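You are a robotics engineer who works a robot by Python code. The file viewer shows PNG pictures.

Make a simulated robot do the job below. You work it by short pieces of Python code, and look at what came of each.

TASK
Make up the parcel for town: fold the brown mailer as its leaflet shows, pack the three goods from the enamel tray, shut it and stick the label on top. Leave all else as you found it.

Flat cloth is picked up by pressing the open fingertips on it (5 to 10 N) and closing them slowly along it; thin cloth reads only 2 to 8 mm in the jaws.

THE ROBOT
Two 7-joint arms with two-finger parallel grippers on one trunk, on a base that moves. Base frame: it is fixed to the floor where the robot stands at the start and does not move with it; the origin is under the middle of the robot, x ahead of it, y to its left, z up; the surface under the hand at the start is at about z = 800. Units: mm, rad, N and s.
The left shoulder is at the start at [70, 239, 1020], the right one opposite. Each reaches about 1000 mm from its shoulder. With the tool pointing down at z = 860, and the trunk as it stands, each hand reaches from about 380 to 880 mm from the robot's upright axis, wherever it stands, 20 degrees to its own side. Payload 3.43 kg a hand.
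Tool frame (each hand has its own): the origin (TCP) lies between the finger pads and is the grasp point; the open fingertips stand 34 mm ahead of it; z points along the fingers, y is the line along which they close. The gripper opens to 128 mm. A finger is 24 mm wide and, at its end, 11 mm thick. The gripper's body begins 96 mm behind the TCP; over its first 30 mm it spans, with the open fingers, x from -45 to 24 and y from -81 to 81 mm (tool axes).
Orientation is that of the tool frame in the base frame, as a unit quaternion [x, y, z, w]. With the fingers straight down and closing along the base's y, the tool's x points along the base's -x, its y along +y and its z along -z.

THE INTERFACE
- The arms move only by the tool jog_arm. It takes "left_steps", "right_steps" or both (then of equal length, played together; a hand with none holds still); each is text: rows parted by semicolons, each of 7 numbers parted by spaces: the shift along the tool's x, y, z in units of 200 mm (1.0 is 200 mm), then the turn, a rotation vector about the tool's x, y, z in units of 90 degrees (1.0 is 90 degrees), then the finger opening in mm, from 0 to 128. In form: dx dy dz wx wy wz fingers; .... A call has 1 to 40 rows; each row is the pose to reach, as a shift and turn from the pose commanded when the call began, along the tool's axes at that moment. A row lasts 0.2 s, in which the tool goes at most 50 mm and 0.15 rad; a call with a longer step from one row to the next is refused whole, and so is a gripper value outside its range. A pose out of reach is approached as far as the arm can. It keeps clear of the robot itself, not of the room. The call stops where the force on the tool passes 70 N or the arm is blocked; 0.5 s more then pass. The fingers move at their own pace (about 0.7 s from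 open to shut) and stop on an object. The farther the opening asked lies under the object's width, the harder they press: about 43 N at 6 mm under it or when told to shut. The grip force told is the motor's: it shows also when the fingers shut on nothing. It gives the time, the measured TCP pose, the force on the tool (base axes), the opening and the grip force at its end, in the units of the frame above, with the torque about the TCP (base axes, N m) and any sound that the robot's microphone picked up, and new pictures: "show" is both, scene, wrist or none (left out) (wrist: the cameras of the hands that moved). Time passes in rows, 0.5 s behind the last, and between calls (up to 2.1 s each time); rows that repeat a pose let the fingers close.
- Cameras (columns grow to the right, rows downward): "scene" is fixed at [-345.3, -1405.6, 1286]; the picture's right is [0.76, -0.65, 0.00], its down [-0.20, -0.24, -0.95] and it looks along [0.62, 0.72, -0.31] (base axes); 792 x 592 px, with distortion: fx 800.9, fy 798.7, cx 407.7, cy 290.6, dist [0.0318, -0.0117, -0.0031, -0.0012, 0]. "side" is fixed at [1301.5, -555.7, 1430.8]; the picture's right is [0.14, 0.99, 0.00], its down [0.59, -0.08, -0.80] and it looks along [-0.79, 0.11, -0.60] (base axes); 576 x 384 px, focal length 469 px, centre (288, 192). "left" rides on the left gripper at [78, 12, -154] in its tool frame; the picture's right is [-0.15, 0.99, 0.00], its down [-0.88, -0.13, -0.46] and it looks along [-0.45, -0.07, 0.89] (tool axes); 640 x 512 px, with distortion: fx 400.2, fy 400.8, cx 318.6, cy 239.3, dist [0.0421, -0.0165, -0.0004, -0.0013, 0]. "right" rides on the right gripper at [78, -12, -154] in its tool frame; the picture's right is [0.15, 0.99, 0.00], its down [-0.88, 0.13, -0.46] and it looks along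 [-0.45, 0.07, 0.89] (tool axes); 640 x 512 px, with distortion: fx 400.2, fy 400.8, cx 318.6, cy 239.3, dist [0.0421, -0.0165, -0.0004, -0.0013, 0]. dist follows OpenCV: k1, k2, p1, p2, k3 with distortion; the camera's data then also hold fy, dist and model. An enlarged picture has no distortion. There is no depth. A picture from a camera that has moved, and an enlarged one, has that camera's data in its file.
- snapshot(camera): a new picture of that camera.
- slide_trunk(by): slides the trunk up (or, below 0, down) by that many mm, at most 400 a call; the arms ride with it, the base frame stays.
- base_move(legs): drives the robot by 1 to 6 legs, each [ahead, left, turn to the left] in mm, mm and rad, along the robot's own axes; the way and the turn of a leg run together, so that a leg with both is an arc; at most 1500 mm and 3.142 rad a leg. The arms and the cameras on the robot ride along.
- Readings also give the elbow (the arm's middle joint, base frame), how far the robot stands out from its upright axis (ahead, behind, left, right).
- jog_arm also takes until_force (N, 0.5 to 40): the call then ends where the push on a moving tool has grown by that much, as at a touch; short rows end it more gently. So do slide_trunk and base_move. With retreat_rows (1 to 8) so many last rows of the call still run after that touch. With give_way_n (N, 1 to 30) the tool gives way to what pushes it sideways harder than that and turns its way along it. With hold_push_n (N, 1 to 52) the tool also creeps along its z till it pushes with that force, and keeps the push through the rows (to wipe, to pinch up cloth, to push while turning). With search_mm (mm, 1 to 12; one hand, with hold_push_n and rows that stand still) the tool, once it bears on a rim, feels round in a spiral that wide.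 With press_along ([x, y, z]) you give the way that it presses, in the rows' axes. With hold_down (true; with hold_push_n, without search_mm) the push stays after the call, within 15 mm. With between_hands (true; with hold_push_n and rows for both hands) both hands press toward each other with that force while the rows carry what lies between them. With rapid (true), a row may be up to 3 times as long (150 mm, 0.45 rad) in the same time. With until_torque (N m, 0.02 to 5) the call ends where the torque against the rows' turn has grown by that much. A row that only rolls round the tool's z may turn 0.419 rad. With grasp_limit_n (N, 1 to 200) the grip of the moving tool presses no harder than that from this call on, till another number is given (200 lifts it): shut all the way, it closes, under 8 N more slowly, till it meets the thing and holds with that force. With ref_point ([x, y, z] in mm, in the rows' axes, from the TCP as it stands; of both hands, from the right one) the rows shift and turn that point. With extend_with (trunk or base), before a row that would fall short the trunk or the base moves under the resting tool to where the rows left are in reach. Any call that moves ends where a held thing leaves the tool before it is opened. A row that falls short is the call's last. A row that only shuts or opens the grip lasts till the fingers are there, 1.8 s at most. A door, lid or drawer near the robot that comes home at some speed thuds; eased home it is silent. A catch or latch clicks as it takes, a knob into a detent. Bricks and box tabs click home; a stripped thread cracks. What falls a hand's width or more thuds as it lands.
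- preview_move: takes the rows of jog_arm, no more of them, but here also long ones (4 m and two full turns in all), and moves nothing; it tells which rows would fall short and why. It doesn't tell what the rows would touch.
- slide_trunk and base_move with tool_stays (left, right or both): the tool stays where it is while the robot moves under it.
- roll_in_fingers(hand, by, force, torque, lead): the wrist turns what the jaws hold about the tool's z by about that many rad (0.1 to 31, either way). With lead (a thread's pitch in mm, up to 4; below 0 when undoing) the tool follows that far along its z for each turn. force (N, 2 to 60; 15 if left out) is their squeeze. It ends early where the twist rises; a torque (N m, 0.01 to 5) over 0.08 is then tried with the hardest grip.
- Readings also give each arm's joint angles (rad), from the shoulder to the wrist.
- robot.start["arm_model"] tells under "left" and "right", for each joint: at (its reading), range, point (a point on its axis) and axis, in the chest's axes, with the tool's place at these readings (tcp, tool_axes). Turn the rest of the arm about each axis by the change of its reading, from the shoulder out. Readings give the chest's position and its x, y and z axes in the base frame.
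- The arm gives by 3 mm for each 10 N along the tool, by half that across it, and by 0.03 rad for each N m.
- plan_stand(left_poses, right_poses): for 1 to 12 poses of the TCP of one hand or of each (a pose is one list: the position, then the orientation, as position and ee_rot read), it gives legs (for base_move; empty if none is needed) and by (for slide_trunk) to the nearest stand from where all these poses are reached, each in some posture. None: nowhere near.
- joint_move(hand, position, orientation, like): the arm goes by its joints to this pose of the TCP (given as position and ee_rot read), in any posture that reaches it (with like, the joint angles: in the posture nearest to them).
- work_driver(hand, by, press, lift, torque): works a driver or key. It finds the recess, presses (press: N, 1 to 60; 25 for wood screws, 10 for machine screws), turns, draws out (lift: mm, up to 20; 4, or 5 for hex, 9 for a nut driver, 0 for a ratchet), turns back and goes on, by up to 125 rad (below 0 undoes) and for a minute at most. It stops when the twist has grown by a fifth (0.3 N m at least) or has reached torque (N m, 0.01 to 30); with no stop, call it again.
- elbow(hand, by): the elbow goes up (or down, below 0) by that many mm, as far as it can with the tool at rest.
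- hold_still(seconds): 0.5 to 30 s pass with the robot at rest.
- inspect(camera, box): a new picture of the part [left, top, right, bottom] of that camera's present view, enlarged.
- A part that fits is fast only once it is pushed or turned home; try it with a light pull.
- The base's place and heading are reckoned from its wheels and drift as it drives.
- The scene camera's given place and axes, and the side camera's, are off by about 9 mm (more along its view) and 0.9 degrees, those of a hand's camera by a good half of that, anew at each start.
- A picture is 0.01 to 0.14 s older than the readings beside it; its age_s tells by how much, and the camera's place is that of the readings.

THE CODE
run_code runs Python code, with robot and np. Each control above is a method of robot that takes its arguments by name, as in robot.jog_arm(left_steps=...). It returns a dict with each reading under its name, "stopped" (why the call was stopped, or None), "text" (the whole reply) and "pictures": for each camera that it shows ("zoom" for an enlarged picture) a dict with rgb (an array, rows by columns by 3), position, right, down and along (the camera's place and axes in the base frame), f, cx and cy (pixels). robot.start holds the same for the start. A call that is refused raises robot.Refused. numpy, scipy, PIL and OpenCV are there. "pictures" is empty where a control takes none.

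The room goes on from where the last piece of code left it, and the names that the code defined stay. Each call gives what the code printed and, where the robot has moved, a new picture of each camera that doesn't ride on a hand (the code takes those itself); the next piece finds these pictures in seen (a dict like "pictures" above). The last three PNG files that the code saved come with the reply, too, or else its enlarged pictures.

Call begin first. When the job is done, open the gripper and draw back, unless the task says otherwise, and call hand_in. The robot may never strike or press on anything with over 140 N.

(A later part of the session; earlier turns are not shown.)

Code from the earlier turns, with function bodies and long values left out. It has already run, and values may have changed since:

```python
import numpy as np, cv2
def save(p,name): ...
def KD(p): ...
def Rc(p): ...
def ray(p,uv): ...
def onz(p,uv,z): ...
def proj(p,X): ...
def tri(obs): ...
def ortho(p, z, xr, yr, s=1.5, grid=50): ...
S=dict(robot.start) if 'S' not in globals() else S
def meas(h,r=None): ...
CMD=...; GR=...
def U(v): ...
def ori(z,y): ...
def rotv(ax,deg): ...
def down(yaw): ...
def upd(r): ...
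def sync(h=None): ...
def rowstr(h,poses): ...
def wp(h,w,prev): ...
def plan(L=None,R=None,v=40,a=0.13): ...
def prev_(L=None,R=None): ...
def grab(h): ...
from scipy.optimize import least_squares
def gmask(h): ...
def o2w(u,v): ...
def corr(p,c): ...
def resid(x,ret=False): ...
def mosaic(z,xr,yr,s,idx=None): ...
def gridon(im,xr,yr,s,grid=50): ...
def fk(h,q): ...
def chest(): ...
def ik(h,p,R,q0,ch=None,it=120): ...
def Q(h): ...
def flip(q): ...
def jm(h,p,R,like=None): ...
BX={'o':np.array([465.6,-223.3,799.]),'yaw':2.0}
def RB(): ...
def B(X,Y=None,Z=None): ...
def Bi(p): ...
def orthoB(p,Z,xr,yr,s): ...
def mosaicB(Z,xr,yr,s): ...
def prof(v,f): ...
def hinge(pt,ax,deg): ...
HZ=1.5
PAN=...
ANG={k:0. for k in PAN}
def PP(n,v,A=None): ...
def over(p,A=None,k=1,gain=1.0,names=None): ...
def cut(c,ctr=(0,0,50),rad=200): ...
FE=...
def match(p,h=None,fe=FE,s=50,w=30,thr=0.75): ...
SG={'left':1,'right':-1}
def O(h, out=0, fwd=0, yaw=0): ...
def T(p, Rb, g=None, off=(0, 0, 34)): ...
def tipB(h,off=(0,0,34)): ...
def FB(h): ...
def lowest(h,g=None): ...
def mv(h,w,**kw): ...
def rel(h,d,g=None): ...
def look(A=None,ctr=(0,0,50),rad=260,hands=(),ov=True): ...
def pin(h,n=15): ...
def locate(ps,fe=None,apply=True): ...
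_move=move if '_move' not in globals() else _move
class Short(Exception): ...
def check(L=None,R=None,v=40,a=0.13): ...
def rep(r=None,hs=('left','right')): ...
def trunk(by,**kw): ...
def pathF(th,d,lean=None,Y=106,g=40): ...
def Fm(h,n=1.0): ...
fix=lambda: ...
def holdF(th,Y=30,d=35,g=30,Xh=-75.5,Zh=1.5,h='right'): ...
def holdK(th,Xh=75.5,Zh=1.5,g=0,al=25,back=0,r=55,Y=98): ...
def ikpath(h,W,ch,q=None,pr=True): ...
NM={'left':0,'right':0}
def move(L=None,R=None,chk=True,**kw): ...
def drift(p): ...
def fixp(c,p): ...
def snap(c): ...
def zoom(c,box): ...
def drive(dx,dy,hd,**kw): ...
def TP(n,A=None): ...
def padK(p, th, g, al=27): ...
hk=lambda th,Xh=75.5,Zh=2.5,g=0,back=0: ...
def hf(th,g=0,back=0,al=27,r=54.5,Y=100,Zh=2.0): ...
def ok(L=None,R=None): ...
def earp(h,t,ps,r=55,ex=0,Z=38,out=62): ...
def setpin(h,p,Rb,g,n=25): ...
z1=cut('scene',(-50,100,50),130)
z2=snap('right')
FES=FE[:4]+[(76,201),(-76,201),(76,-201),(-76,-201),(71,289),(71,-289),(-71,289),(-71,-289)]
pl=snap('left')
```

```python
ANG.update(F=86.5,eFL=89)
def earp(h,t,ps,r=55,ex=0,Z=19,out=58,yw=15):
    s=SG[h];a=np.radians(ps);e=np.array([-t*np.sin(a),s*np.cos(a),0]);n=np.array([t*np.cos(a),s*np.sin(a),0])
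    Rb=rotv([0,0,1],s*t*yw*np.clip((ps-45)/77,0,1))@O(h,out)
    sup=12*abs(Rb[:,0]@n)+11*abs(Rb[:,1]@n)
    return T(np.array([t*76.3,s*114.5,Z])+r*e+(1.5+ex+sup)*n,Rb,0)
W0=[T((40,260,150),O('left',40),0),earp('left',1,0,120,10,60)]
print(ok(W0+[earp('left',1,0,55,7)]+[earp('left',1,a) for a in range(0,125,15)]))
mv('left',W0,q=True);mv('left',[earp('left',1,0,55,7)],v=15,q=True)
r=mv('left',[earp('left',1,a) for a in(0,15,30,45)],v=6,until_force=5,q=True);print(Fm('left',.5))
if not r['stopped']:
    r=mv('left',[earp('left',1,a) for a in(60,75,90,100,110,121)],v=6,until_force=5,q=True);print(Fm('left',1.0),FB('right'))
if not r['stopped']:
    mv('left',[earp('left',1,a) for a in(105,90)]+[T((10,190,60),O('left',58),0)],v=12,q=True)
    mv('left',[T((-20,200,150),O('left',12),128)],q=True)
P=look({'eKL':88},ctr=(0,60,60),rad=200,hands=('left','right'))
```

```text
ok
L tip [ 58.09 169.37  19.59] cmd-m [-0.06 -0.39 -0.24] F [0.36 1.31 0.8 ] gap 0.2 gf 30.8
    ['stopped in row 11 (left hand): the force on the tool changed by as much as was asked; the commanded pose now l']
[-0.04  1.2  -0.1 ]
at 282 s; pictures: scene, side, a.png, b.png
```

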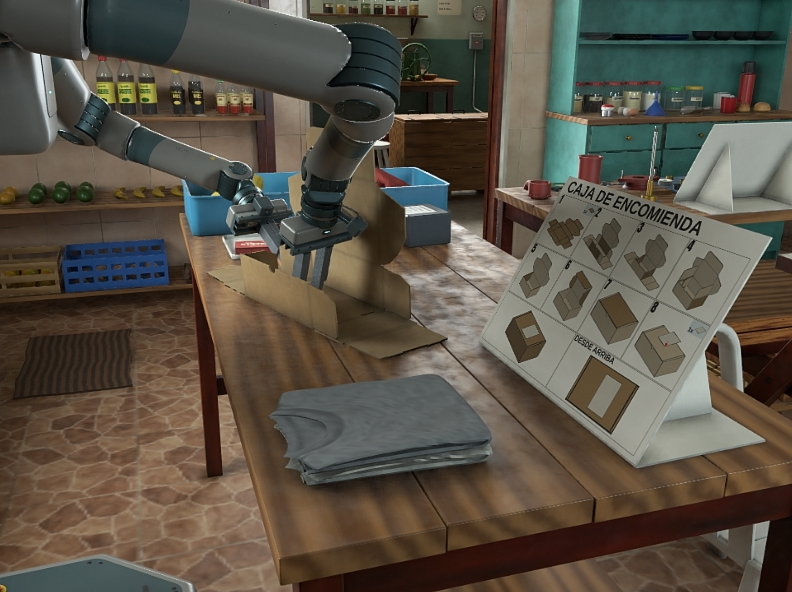

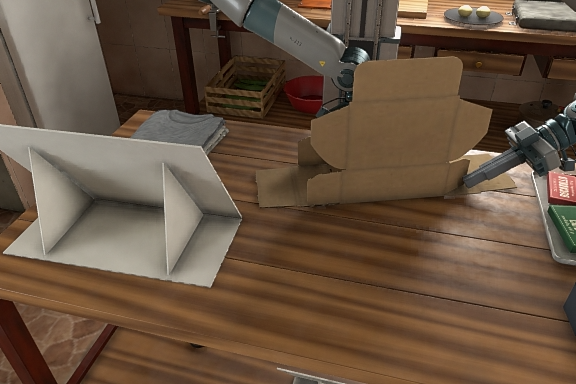

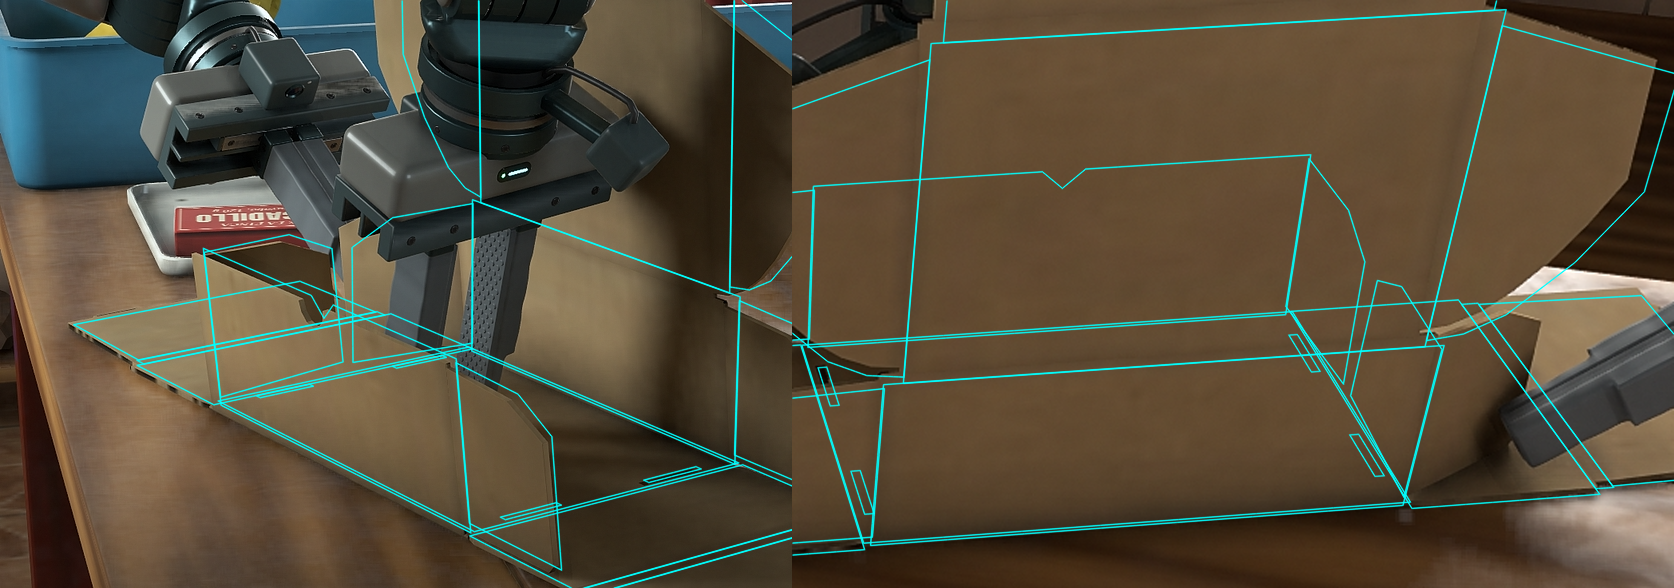

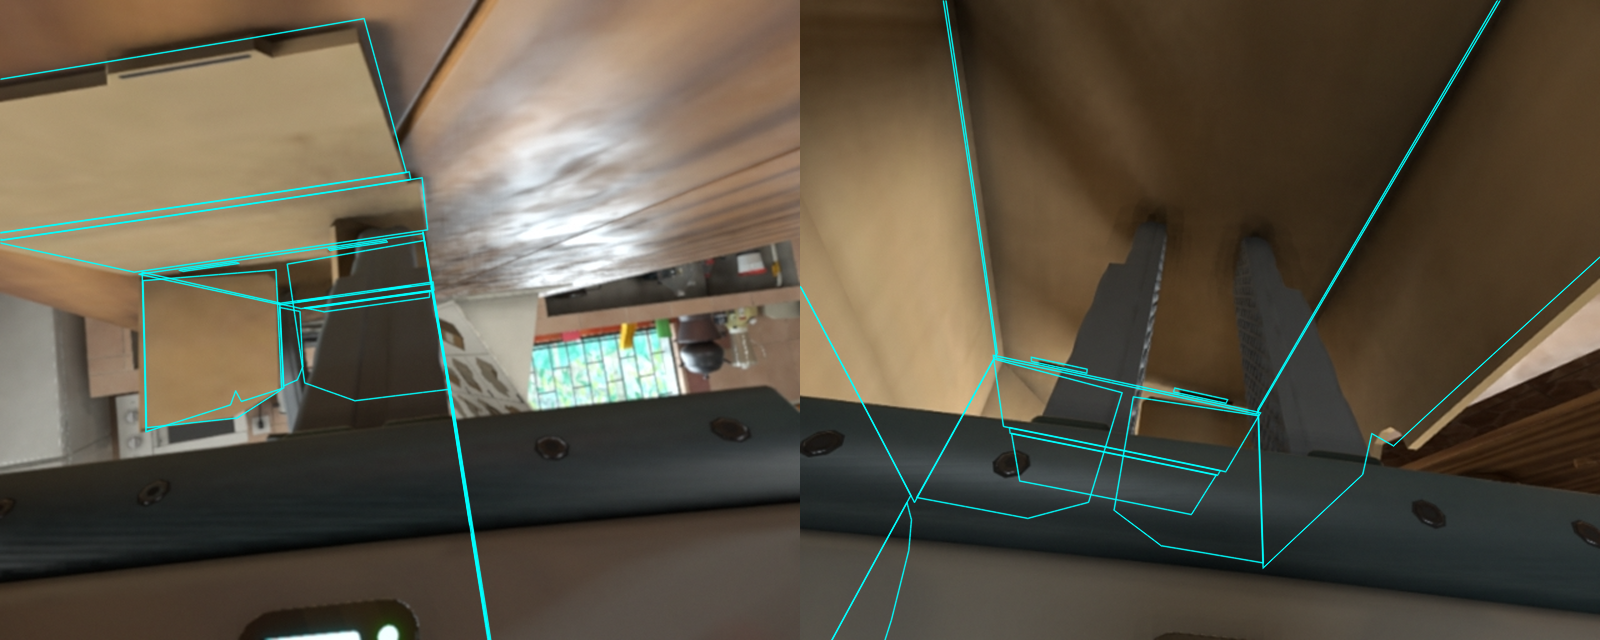

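```python
mv('left',[earp('left',1,20,55,3,17),earp('left',1,12,63,2,16)],v=6,q=True)
W=[earp('left',1,a,63,0,z) for a,z in((20,20),(30,28),(45,39),(60,47),(75,51))]
r=mv('left',W,v=6,until_force=5,q=True);print(Fm('left',.5))
if not r['stopped']:
    r=mv('left',[earp('left',1,a,rr,0,z,o) for a,rr,z,o in((90,61,48,61),(100,59,45,63),(110,57,42,64),(121,56,40,65))],v=6,until_force=5,q=True);print(Fm('left',1.0),FB('right'))
if not r['stopped']:
    mv('left',[earp('left',1,a,56,0,40,64) for a in(105,90)]+[T((10,190,60),O('left',58),0)],v=12,q=True)
    mv('left',[T((-20,200,150),O('left',12),128)],q=True)
P=look({'eKL':88},ctr=(0,60,60),rad=200,hands=('left','right'))
```

```text
[ 1.61 -0.35 -1.3 ]
[0.96 1.33 0.6 ] [ 4.49 -6.06 24.2 ]
at 296 s; pictures: scene, side, a.png, b.png
```

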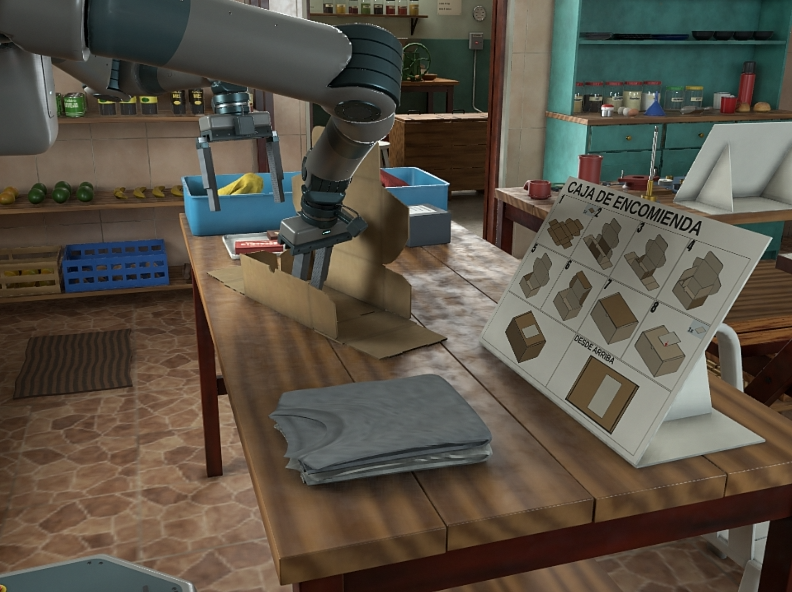

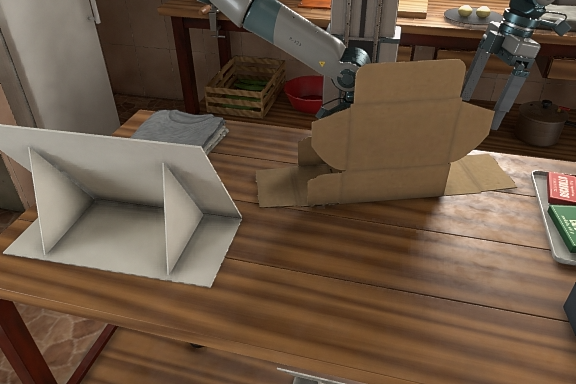

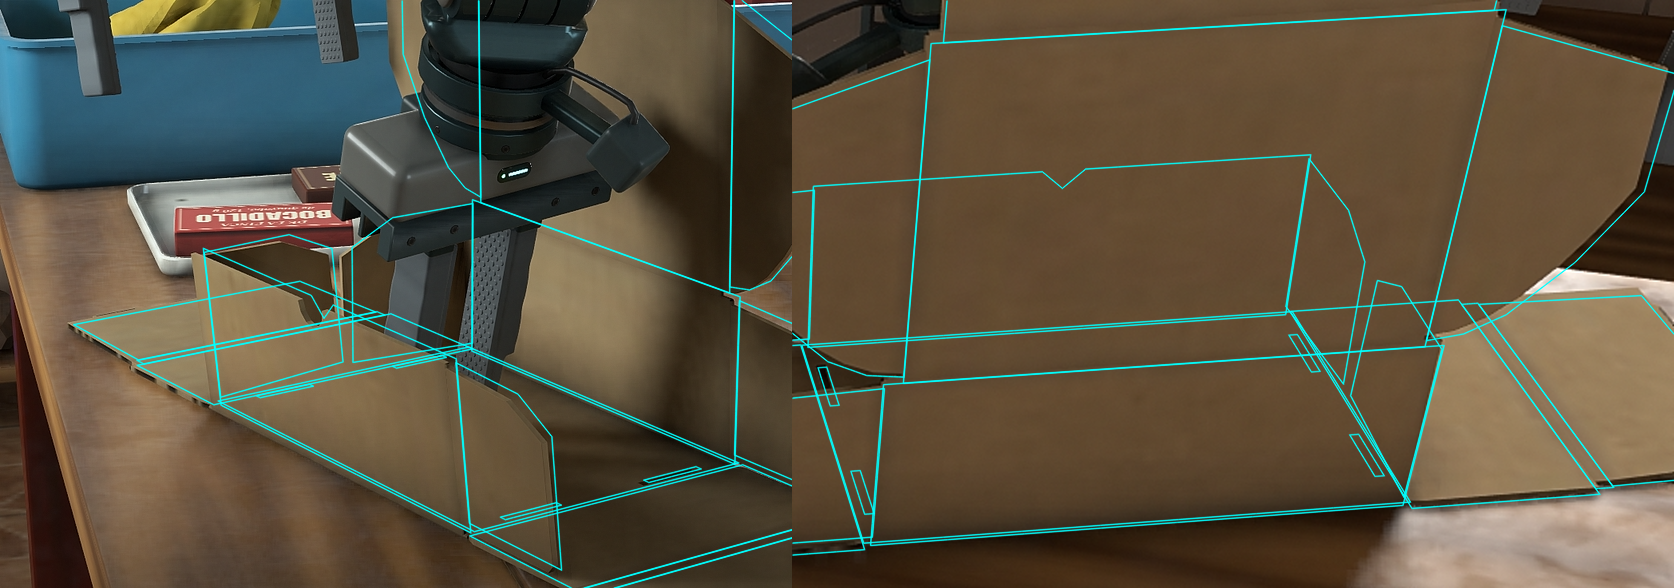

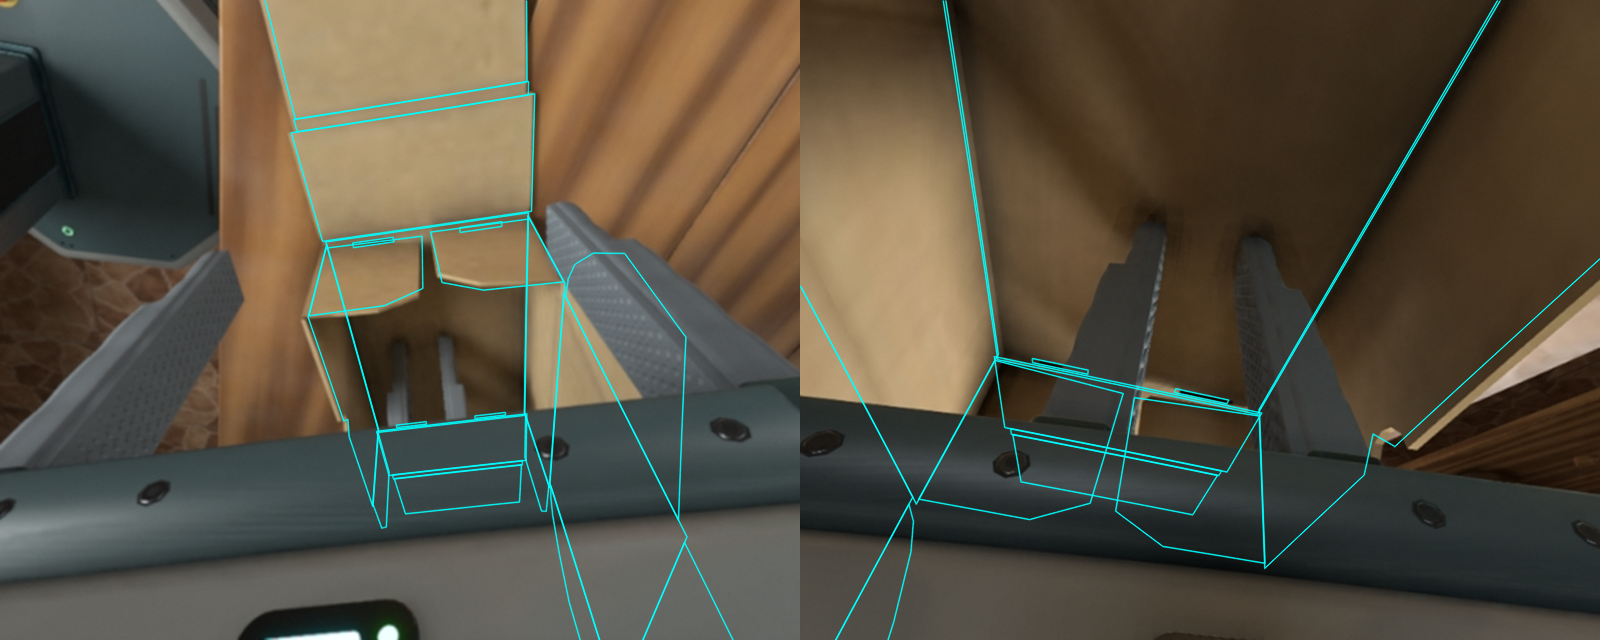

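```python
ANG.update(F=85.5,eKL=85,K=88.5)
lib=r'''
from matplotlib.path import Path as MPath
def boxpts(x0,x1,y0,y1,z0,z1,st=9):
    g=np.stack(np.meshgrid(*[np.linspace(a,b,max(2,int((b-a)/st)+2)) for a,b in((x0,x1),(y0,y1),(z0,z1))],indexing='ij'),-1).reshape(-1,3)
    return g[np.isclose(g[:,0],x0)|np.isclose(g[:,0],x1)|np.isclose(g[:,1],y0)|np.isclose(g[:,1],y1)|np.isclose(g[:,2],z0)|np.isclose(g[:,2],z1)]
def cylpts(r,z0,z1): return np.array([(r*np.cos(a),r*np.sin(a),z) for a in np.linspace(0,6.28,24) for z in np.linspace(z0,z1,6)])
def gpts(h,g):
    m=np.array([1,-1,1]);tip=boxpts(-12,12,g/2,g/2+11,-6,34,6);sh=boxpts(-12,12,g/2,g/2+19,-96,-6,7)
    body=np.vstack([boxpts(-24,24,-max(68,g/2+20),max(68,g/2+20),-126,-96),boxpts(-27,27,-72,72,-160,-126),boxpts(-46,-24,-22,22,-150,-100),cylpts(46,-205,-160),cylpts(58,-290,-205)])
    cam=boxpts(62,106,12*SG[h]-22,12*SG[h]+22,-192,-148)
    return {'tip':np.vstack([tip,tip*m]),'shaft':np.vstack([sh,sh*m]),'body':body,'cam':cam}
def polyd(Pl,poly):
    # Pl: n x 3 in the panel's plane coordinates (z normal)
    poly=np.array(poly,float);ins=cv2_inside(Pl[:,:2],poly);d=np.full(len(Pl),1e9)
    for a,b in zip(poly,np.roll(poly,-1,0)):
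        t=np.clip((Pl[:,:2]-a)@(b-a)/((b-a)@(b-a)),0,1);d=np.minimum(d,np.linalg.norm(Pl[:,:2]-a-t[:,None]*(b-a),axis=1))
    d[ins]=0;return np.hypot(d,Pl[:,2])
def cv2_inside(P,poly):
    ins=np.zeros(len(P),bool)
    for a,b in zip(poly,np.roll(poly,-1,0)):
        if a[1]!=b[1]: ins^=((a[1]>P[:,1])!=(b[1]>P[:,1]))&(P[:,0]<(b[0]-a[0])*(P[:,1]-a[1])/(b[1]-a[1])+a[0])
    return ins
LA,LB_,LC=np.array([540,-550,798.]),np.array([393,-952,800.]),np.array([686,-600,1061.])
def leafd(W):
    u=U(LB_-LA);v=U(LC-LA-u*((LC-LA)@u));n=np.cross(u,v)
    return polyd((W-LA)@np.column_stack([u,v,n]),[(0,0),(430,0),(430,308),(0,308)])
OBS={'tray':([(470,130),(735,20),(820,215),(555,325)],832),'tub':([(505,365),(950,190),(1080,520),(640,700)],905),'disp':([(835,-45),(880,85),(1000,45),(955,-85)],895),'shirt':([(170,-530),(370,-590),(290,-830),(85,-760)],845)}
def clear(h,w,A=None,skip=(),parts=('shaft','body','cam'),other=None):
    p,R,g=w;G=gpts(h,GR[h] if g is None else g);out=[]
    for k in parts:
        W=G[k]@R.T+p;Pb=Bi(W)
        for n in PAN:
            if n in skip: continue
            Ti=np.linalg.inv(TP(n,A));Pl=Pb@Ti[:3,:3].T+Ti[:3,3];Pl[:,2]-=HZ
            out.append((polyd(Pl,PAN[n][3]).min()-1.5,k,n))
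        out.append((leafd(W).min(),k,'leaflet'));out.append((Pb[:,2].min(),k,'table'))
        for n,(poly,zt) in OBS.items():
            Pl=W.copy();Pl[:,2]=np.maximum(0,W[:,2]-zt);out.append((polyd(Pl,poly).min(),k,n))
        if other is not None:
            from scipy.spatial import cKDTree
            oh='left' if h=='right' else 'right';Go=np.vstack(list(gpts(oh,other[2]).values()))@other[1].T+other[0]
            out.append((cKDTree(Go).query(W)[0].min(),k,'otherhand'))
    out.sort();return ', '.join('%s-%s %.0f'%(k,n,d) for d,k,n in out[:3])
'''
lib=lib.replace('from matplotlib.path import Path as MPath\n','')
open('lib9.py','w').write(lib);exec(lib)
EP=[(0,63,17,30,0),(12,63,17,30,0),(20,63,20,32,0),(30,63,28,35,3),(45,63,39,40,7),(60,63,47,46,11),(75,63,51,53,15),(90,61,48,60,15),(100,59,45,63,15),(110,57,42,64,15),(123,56,40,65,15)]
def earq(h,t,ps,r,Z,out,yw,ex=0):
    s=SG[h];a=np.radians(ps);e=np.array([-t*np.sin(a),s*np.cos(a),0]);n=np.array([t*np.cos(a),s*np.sin(a),0])
    Rb=rotv([0,0,1],s*t*yw)@O(h,out);sup=12*abs(Rb[:,0]@n)+11*abs(Rb[:,1]@n)
    return T(np.array([t*76.3,s*114.5,Z])+r*e+(1.5+ex+sup)*n,Rb,0)
hp=T((-12,0,8),O('left',20,-3),30)
print(clear('left',hp))
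for e in EP: print(e[0],clear('right',earq('right',1,*e),{'eKR':e[0]},other=hp))
EF=[(a,r,z,min(o,35),0) for a,r,z,o,y in EP]
for e in EF: print(e[0],clear('right',earq('right',-1,*e),{'eFR':e[0]},other=hp))
print(clear('right',earq('right',1,0,90,50,30,0,10)))
```

```text
body-lid 24, shaft-F 29, body-fL 30
0 shaft-eKR -1, body-fR 22, cam-leaflet 37
12 shaft-eKR 3, body-fR 24, shaft-iR 43
20 shaft-eKR 6, body-fR 28, shaft-iR 45
30 shaft-eKR 10, body-fR 34, shaft-iR 51
45 shaft-eKR 19, body-fR 45, shaft-fR 52
60 shaft-eKR 28, shaft-fR 52, body-fR 59
75 shaft-eKR 34, cam-shirt 41, shaft-fR 56
90 cam-shirt 22, shaft-eKR 35, body-eFR 46
100 cam-shirt 17, body-eFR 32, cam-table 33
110 body-eFR 21, cam-shirt 25, cam-table 27
123 body-eFR 12, cam-iR 18, cam-table 21
0 shaft-eFR 1, shaft-sR 43, shaft-iR 43
12 shaft-eFR 2, shaft-iR 43, shaft-sR 43
20 shaft-eFR 6, shaft-iR 45, shaft-sR 45
30 shaft-eFR 11, shaft-iR 51, shaft-sR 51
45 shaft-eFR 18, shaft-sR 62, shaft-oR 62
60 shaft-eFR 24, body-fR 50, shaft-F 65
75 shaft-eFR 28, body-fR 33, shaft-F 60
90 shaft-eFR 23, body-fR 24, shaft-F 52
100 body-fR 22, shaft-eFR 22, shaft-F 48
110 shaft-eFR 21, body-fR 23, shaft-F 44
123 shaft-eFR 18, body-fR 26, shaft-F 40
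shaft-eKR 34, cam-leaflet 39, body-fR 49
at 296 s; pictures: none, as the robot has not moved
```

```python
def unpin(h,up=25):
    r=_move(**{h[0].upper():[rel(h,(0,0,up))]},v=12,q=True);sync(h);NM[h]=1
def locate(ps,fe=None,apply=True,minn=3):
    A=[];Bq=[]
    for h,p in ps:
        for a,b,m in match(p,h,fe or FE): A.append(a);Bq.append(b)
    A=np.array(A,float);Bq=np.array(Bq,float)
    if len(A)<minn: print('locate: too few',A,Bq);return
    f=lambda x:((A@rotv([0,0,1],x[2])[:2,:2].T+x[:2])-Bq).ravel()
    so=least_squares(f,np.zeros(3),loss='cauchy');print('locate',len(A),so.x,'res',np.median(np.abs(so.fun)).round(2))
    if apply: BX['o']=B(so.x[0],so.x[1],0);BX['yaw']+=so.x[2]
unpin('right');mv('right',[T((-15,-30,120),O('right',20,-3),30),T((-20,-190,150),O('right',12),128)],q=True)
locate([('left',snap('left')),('right',snap('right'))],FES)
mv('left',[T((-15,60,150),O('left',20,-3),30)],q=True)
setpin('left',(-14,0),O('left',20,-3),30)
W=[earq('right',-1,0,80,110,30,0,12),earq('right',-1,0,63,17,30,0,7)]
print(ok(R=W+[earq('right',-1,*e) for e in EF]))
mv('right',W[:1],q=True);mv('right',W[1:],v=20,q=True)
r=mv('right',[earq('right',-1,*e) for e in EF],v=6,until_force=5,q=True);print(Fm('right',1.0))
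if not r['stopped']:
    mv('right',[earq('right',-1,a,56,40,35,0) for a in(105,90)]+[T((-15,-180,60),O('right',35),0)],v=12,q=True)
    mv('right',[T((-20,-200,150),O('right',12),128)],q=True)
P=look({'eFR':88},ctr=(0,-40,60),rad=220,hands=('left','right'))
```

```text
locate 5 [-2.13  0.96  0.31] res 0.24
L tip [-14.58   1.2    7.23] cmd-m [ 0.08 -0.05  0.01] F [-0.51  0.29 -0.1 ] gap 29.5 gf 0.6
    ['stopped in row 5 (left hand): the force on the tool changed by as much as was asked; the commanded pose now li']
pin left [-40.75  12.01   2.28] [-2.71  7.93 21.9 ] None
ok
R tip [ -89.02 -178.21   19.71] cmd-m [-0.38 -0.02 -0.29] F [2.59 0.57 1.3 ] gap 2.0 gf 42.2
    ['stopped in row 2 (right hand): the force on the tool changed by as much as was asked; the commanded pose now l']
[3.58 0.79 0.7 ]
at 312 s; pictures: scene, side, a.png, b.png
```

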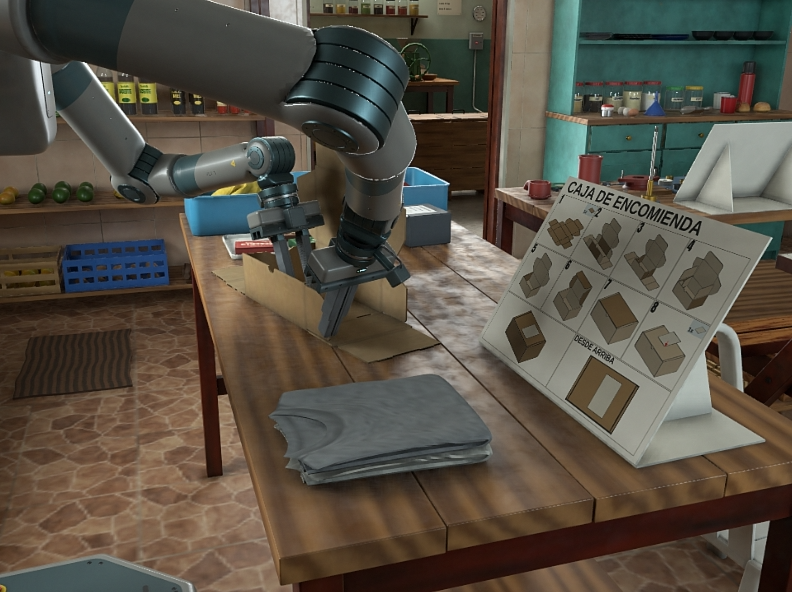

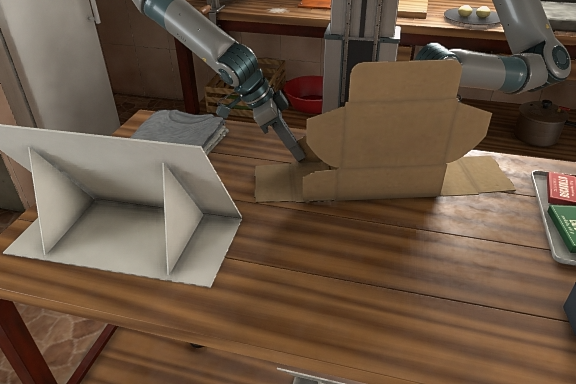

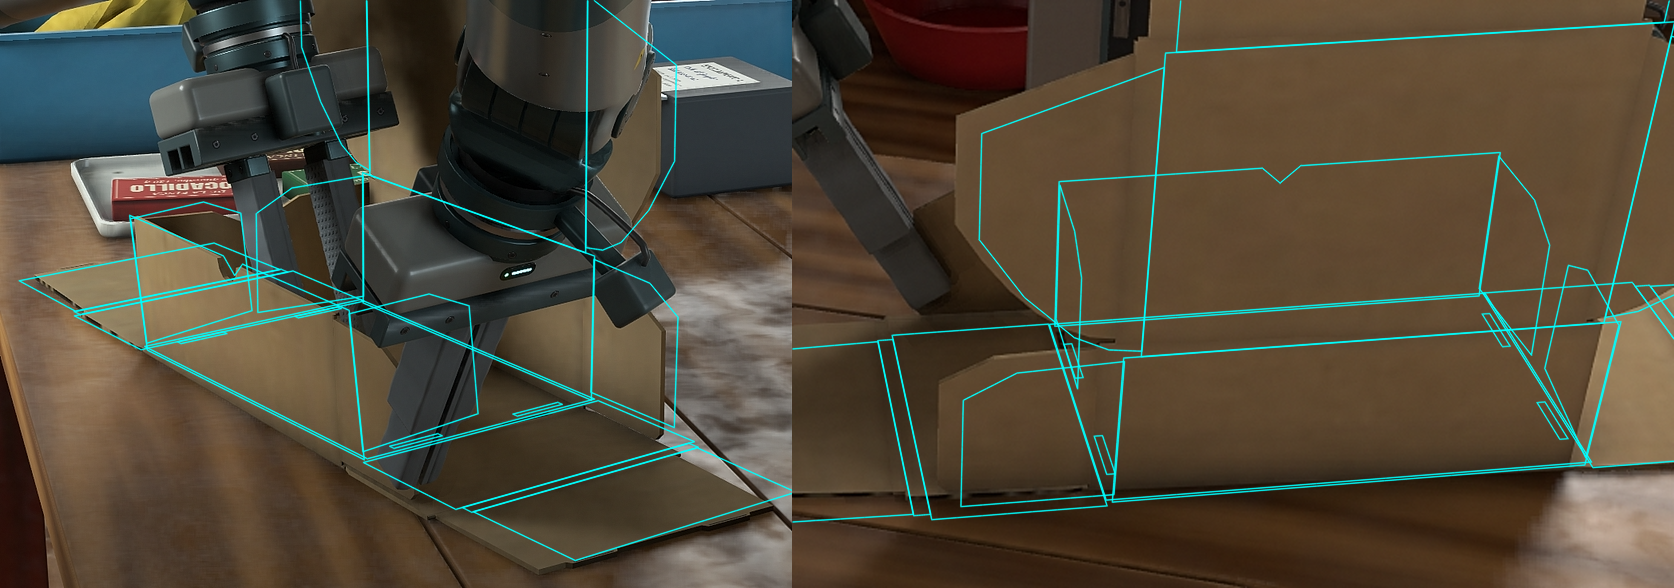

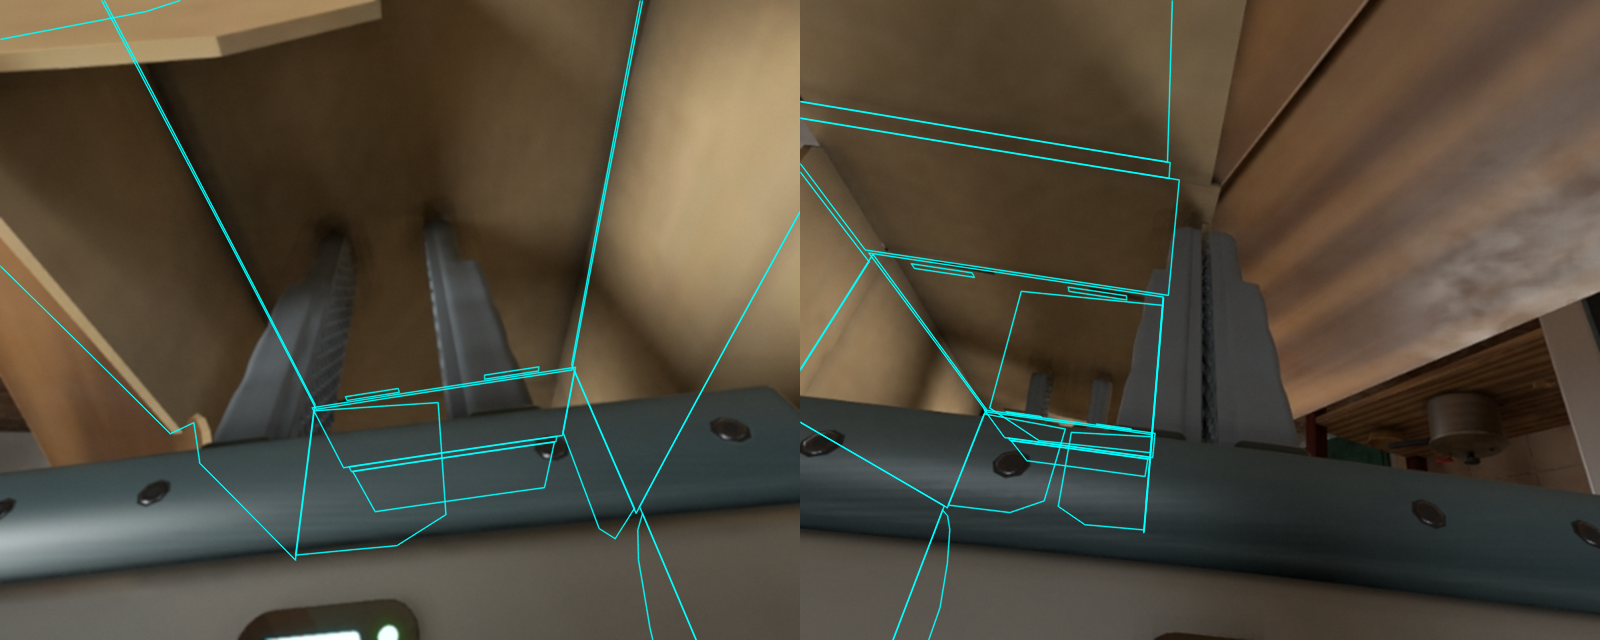

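```python
mv('right',[(None,None,24)],hold=4,q=True)
p,R=CMD['right'];mv('right',[(p-100*R[:,2],R,24),T((-20,-200,150),O('right',12),128)],v=25,q=True)
BX['yaw']-=3.5
for _ in range(2): locate([('right',snap('right')),(None,cut('scene',(0,-100,0),300)),(None,cut('side',(0,0,0),340))],FES)
print(BX,tipB('left'))
P=look(ctr=(0,-40,60),rad=260,hands=('left','right'))
```

```text
locate 10 [-5.92 -6.2   0.28] res 0.72
locate 11 [-0.29 -0.18  0.09] res 0.88
{'o': array([ 435.1 , -232.59,  799.6 ]), 'yaw': np.float64(-4.614535738742994)} [-10.36   2.44   8.76]
at 316 s; pictures: scene, side, a.png, b.png
```

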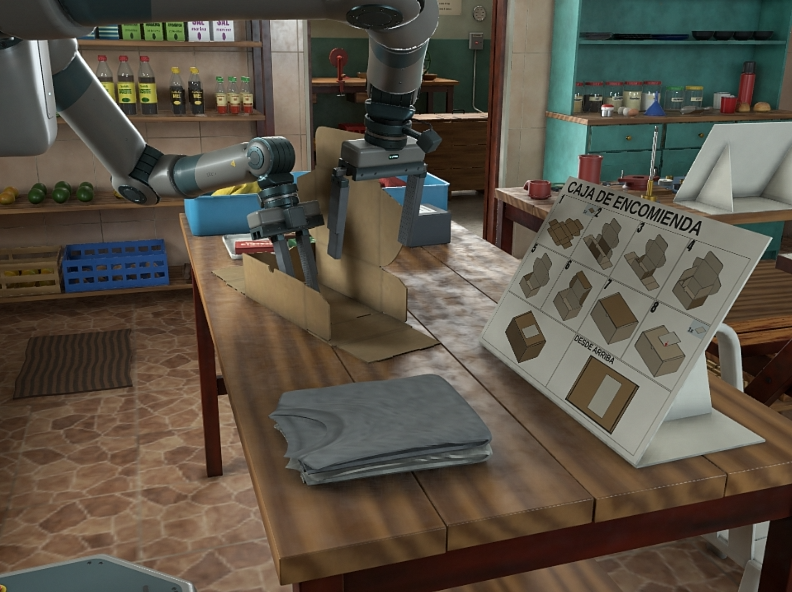

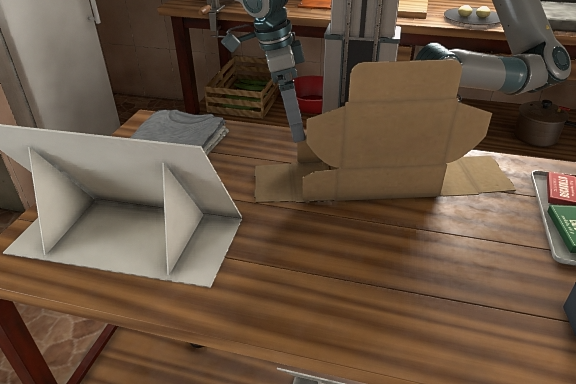

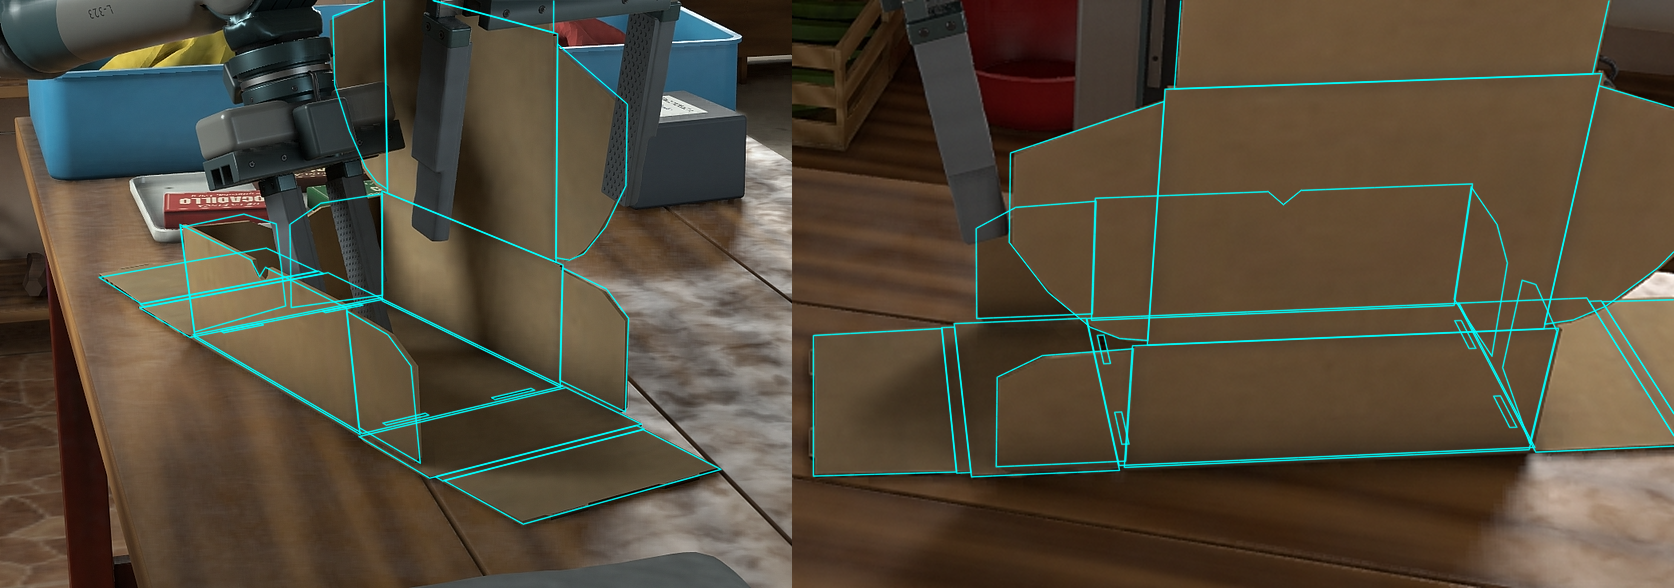

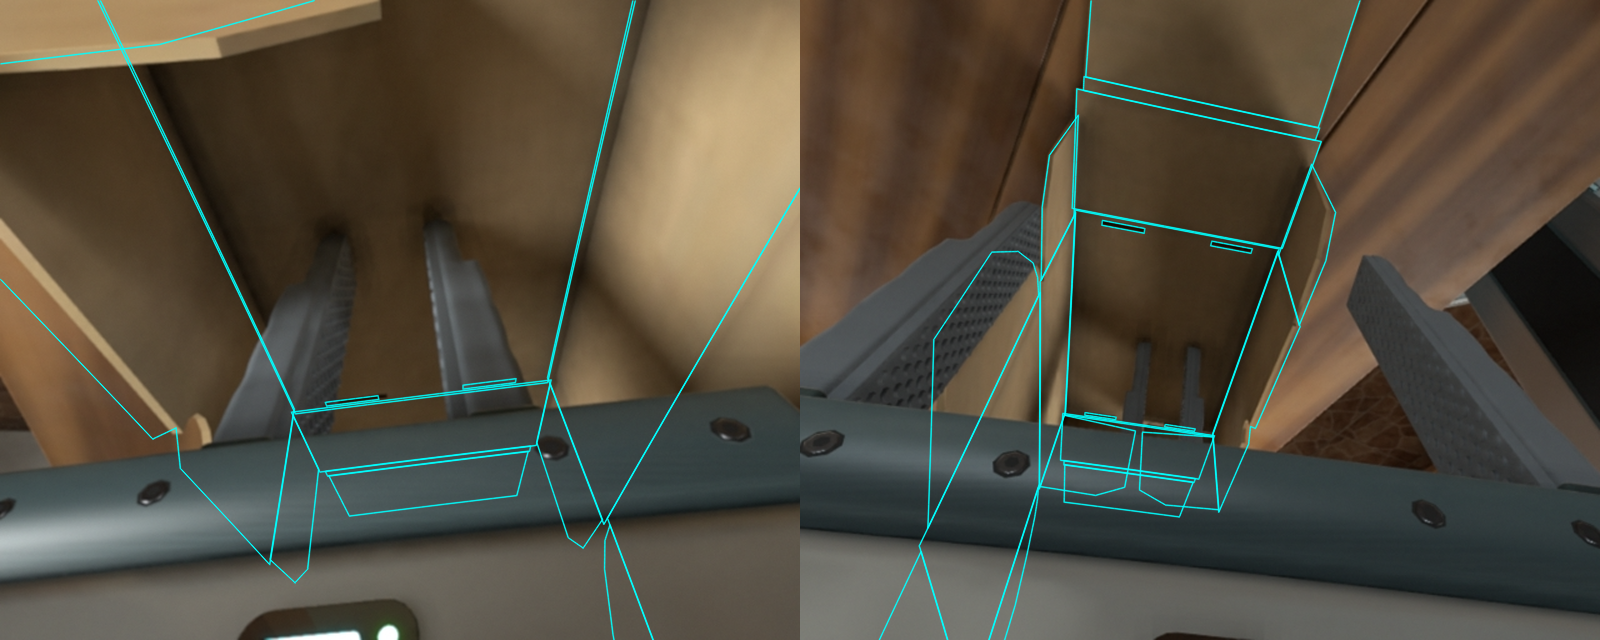

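```python
def grip(h,g,n=3,**kw): return mv(h,[(None,None,g)],hold=n,q=True,chk=False,**kw)
ANG['F']=87
grip('right',0)
W=[earq('right',-1,0,80,110,30,0,14),earq('right',-1,0,63,17,30,0,8)]
mv('right',W[:1],q=True);print(S['right_finger_gap']);mv('right',W[1:],v=20,q=True)
r=mv('right',[earq('right',-1,*e) for e in EF],v=6,until_force=5,q=True);print(Fm('right',1.0))
if not r['stopped']:
    mv('right',[earq('right',-1,a,56,40,35,0) for a in(105,90)]+[T((-15,-180,60),O('right',35),0)],v=12,q=True)
    mv('right',[T((-20,-200,150),O('right',12),128)],hold=2,q=True)
P=look({'eFR':88},ctr=(0,-40,60),rad=220,hands=('left','right'))
```

```text
0.0
[-0.71 -1.16  0.5 ]
at 335 s; pictures: scene, side, a.png, b.png
```

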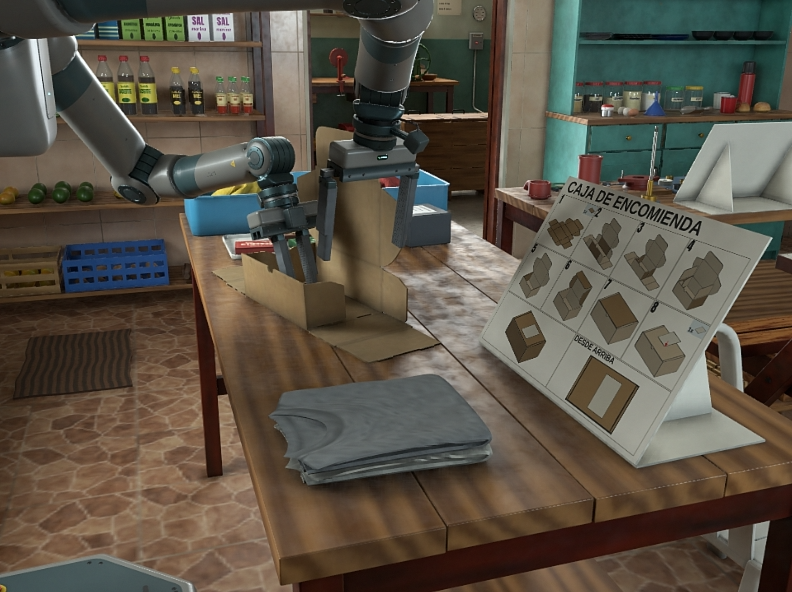

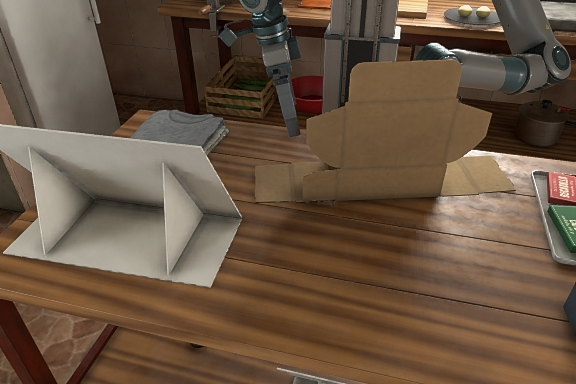

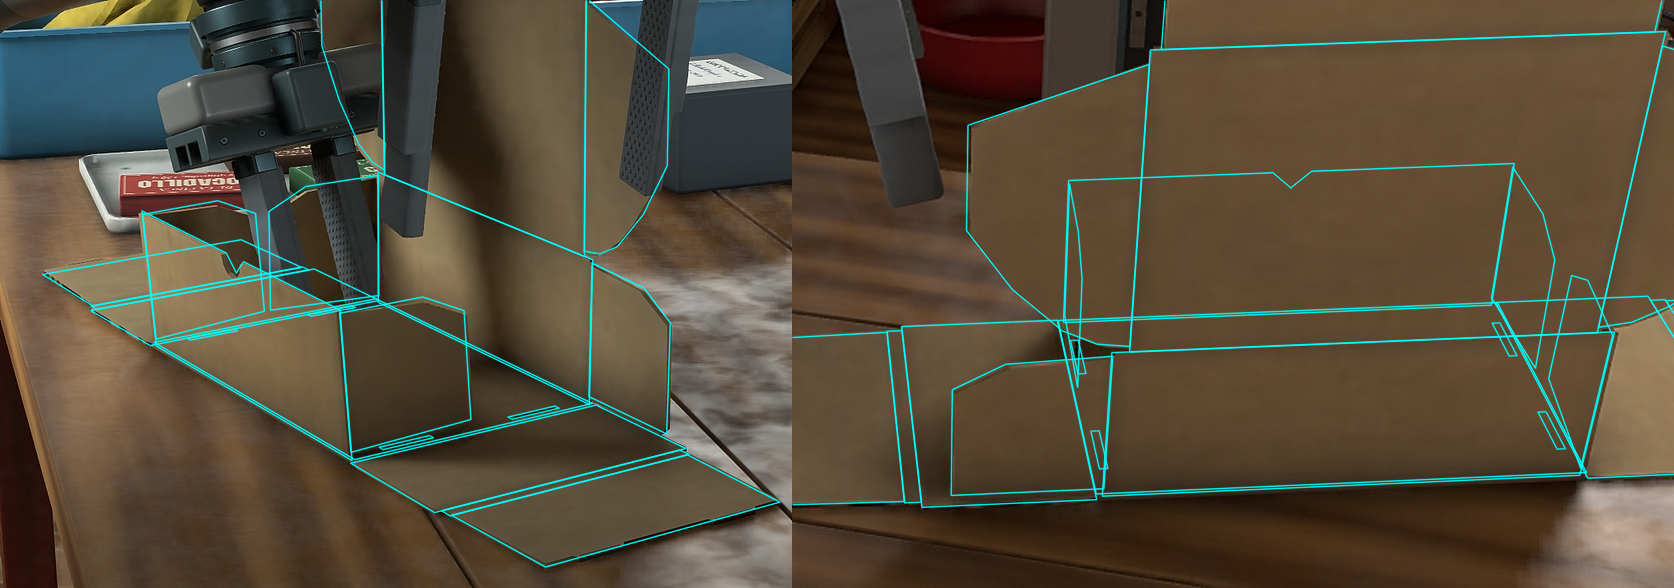

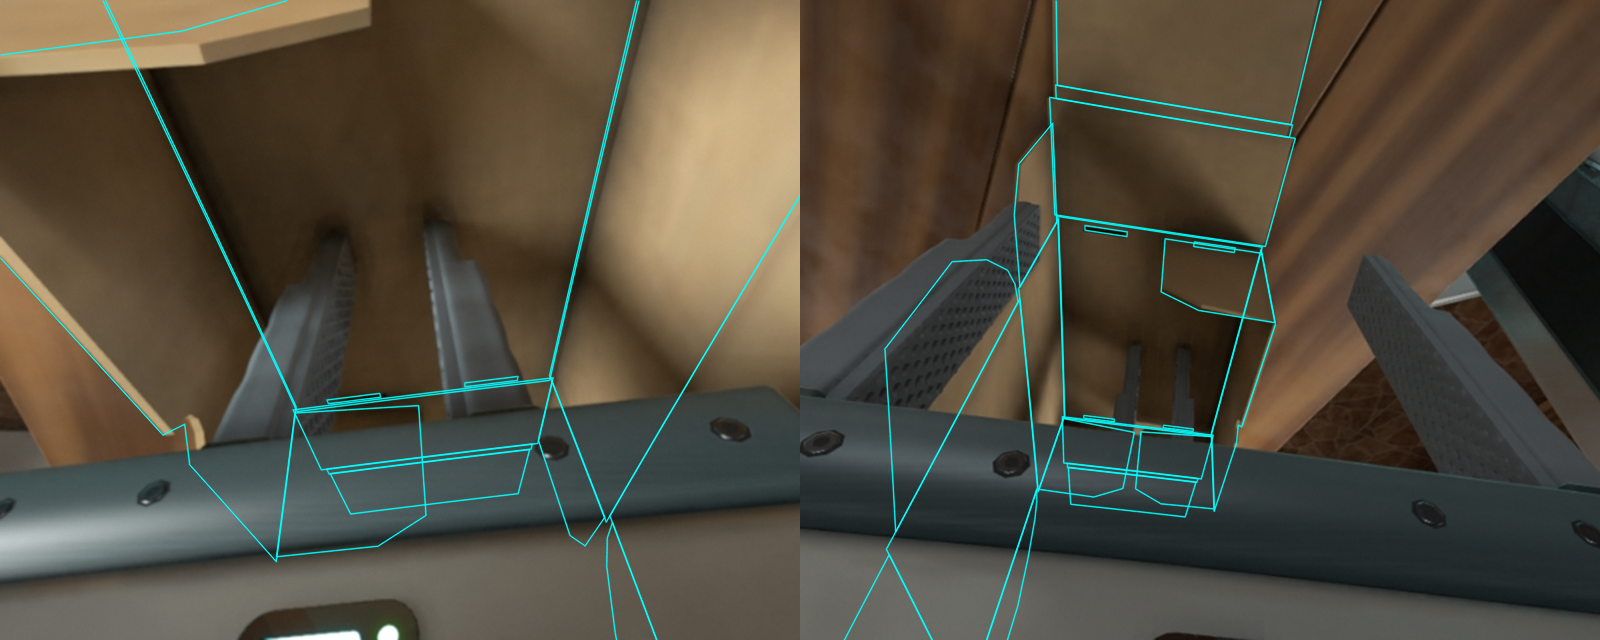

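```python
ANG['eFR']=87
hp=(*meas('left'),30)
EP=[(0,63,17,30,0),(12,63,17,30,0),(20,63,20,32,0),(30,63,28,35,2),(45,63,39,40,4),(60,63,47,46,6),(75,63,51,52,7),(90,61,50,57,7),(100,59,48,60,7),(110,57,47,62,7),(123,56,46,63,7)]
W=[T((20,-235,110),O('right',25),0),earq('right',1,0,105,60,28,0,10),earq('right',1,0,63,17,30,0,7)]
for w in W: print(clear('right',w,parts=('tip','shaft','body','cam')))
for e in EP[::2]: print(e[0],clear('right',earq('right',1,*e),{'eKR':e[0]},other=hp))
print(ok(R=W+[earq('right',1,*e) for e in EP]))
```

```text
shaft-fR 70, tip-fR 70, tip-eKR 74
tip-eKR 23, shaft-eKR 51, tip-iR 54
shaft-eKR -1, tip-eKR 6, tip-oR 10
0 shaft-eKR -1, body-fR 22, shaft-sR 43
20 shaft-eKR 6, body-fR 28, shaft-iR 45
45 shaft-eKR 20, body-fR 43, shaft-fR 50
75 shaft-eKR 34, cam-shirt 41, shaft-eFR 47
100 shaft-eFR 20, cam-shirt 26, shaft-eKR 34
123 shaft-eFR 7, shaft-eKR 29, cam-shirt 30
ok
at 335 s; pictures: scene, side
```

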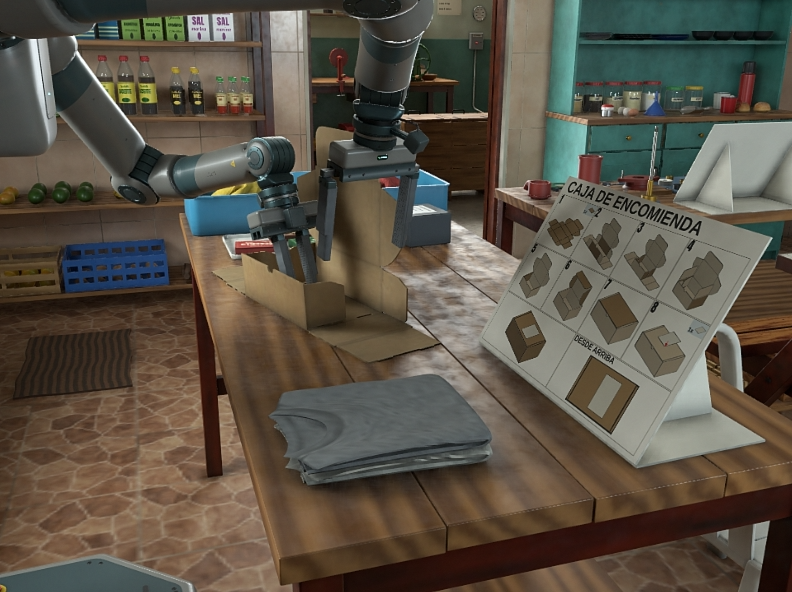

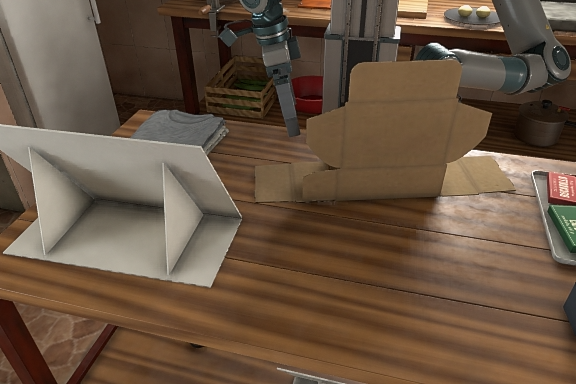

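```python
grip('right',0)
mv('right',W[:2],v=25,q=True);mv('right',W[2:],v=15,until_force=6,q=True)
r=mv('right',[earq('right',1,*e) for e in EP],v=6,until_force=5,q=True);print(Fm('right',1.0))
if not r['stopped']:
    mv('right',[earq('right',1,a,56,46,62,7) for a in(105,90)]+[T((15,-180,60),O('right',50),0)],v=12,q=True)
    mv('right',[T((-20,-200,150),O('right',12),128)],hold=2,q=True)
P=look({'eKR':87},ctr=(0,-40,60),rad=220,hands=('left','right'))
```

```text
[-0.35 -0.63 -0.3 ]
at 356 s; pictures: scene, side, a.png, b.png
```

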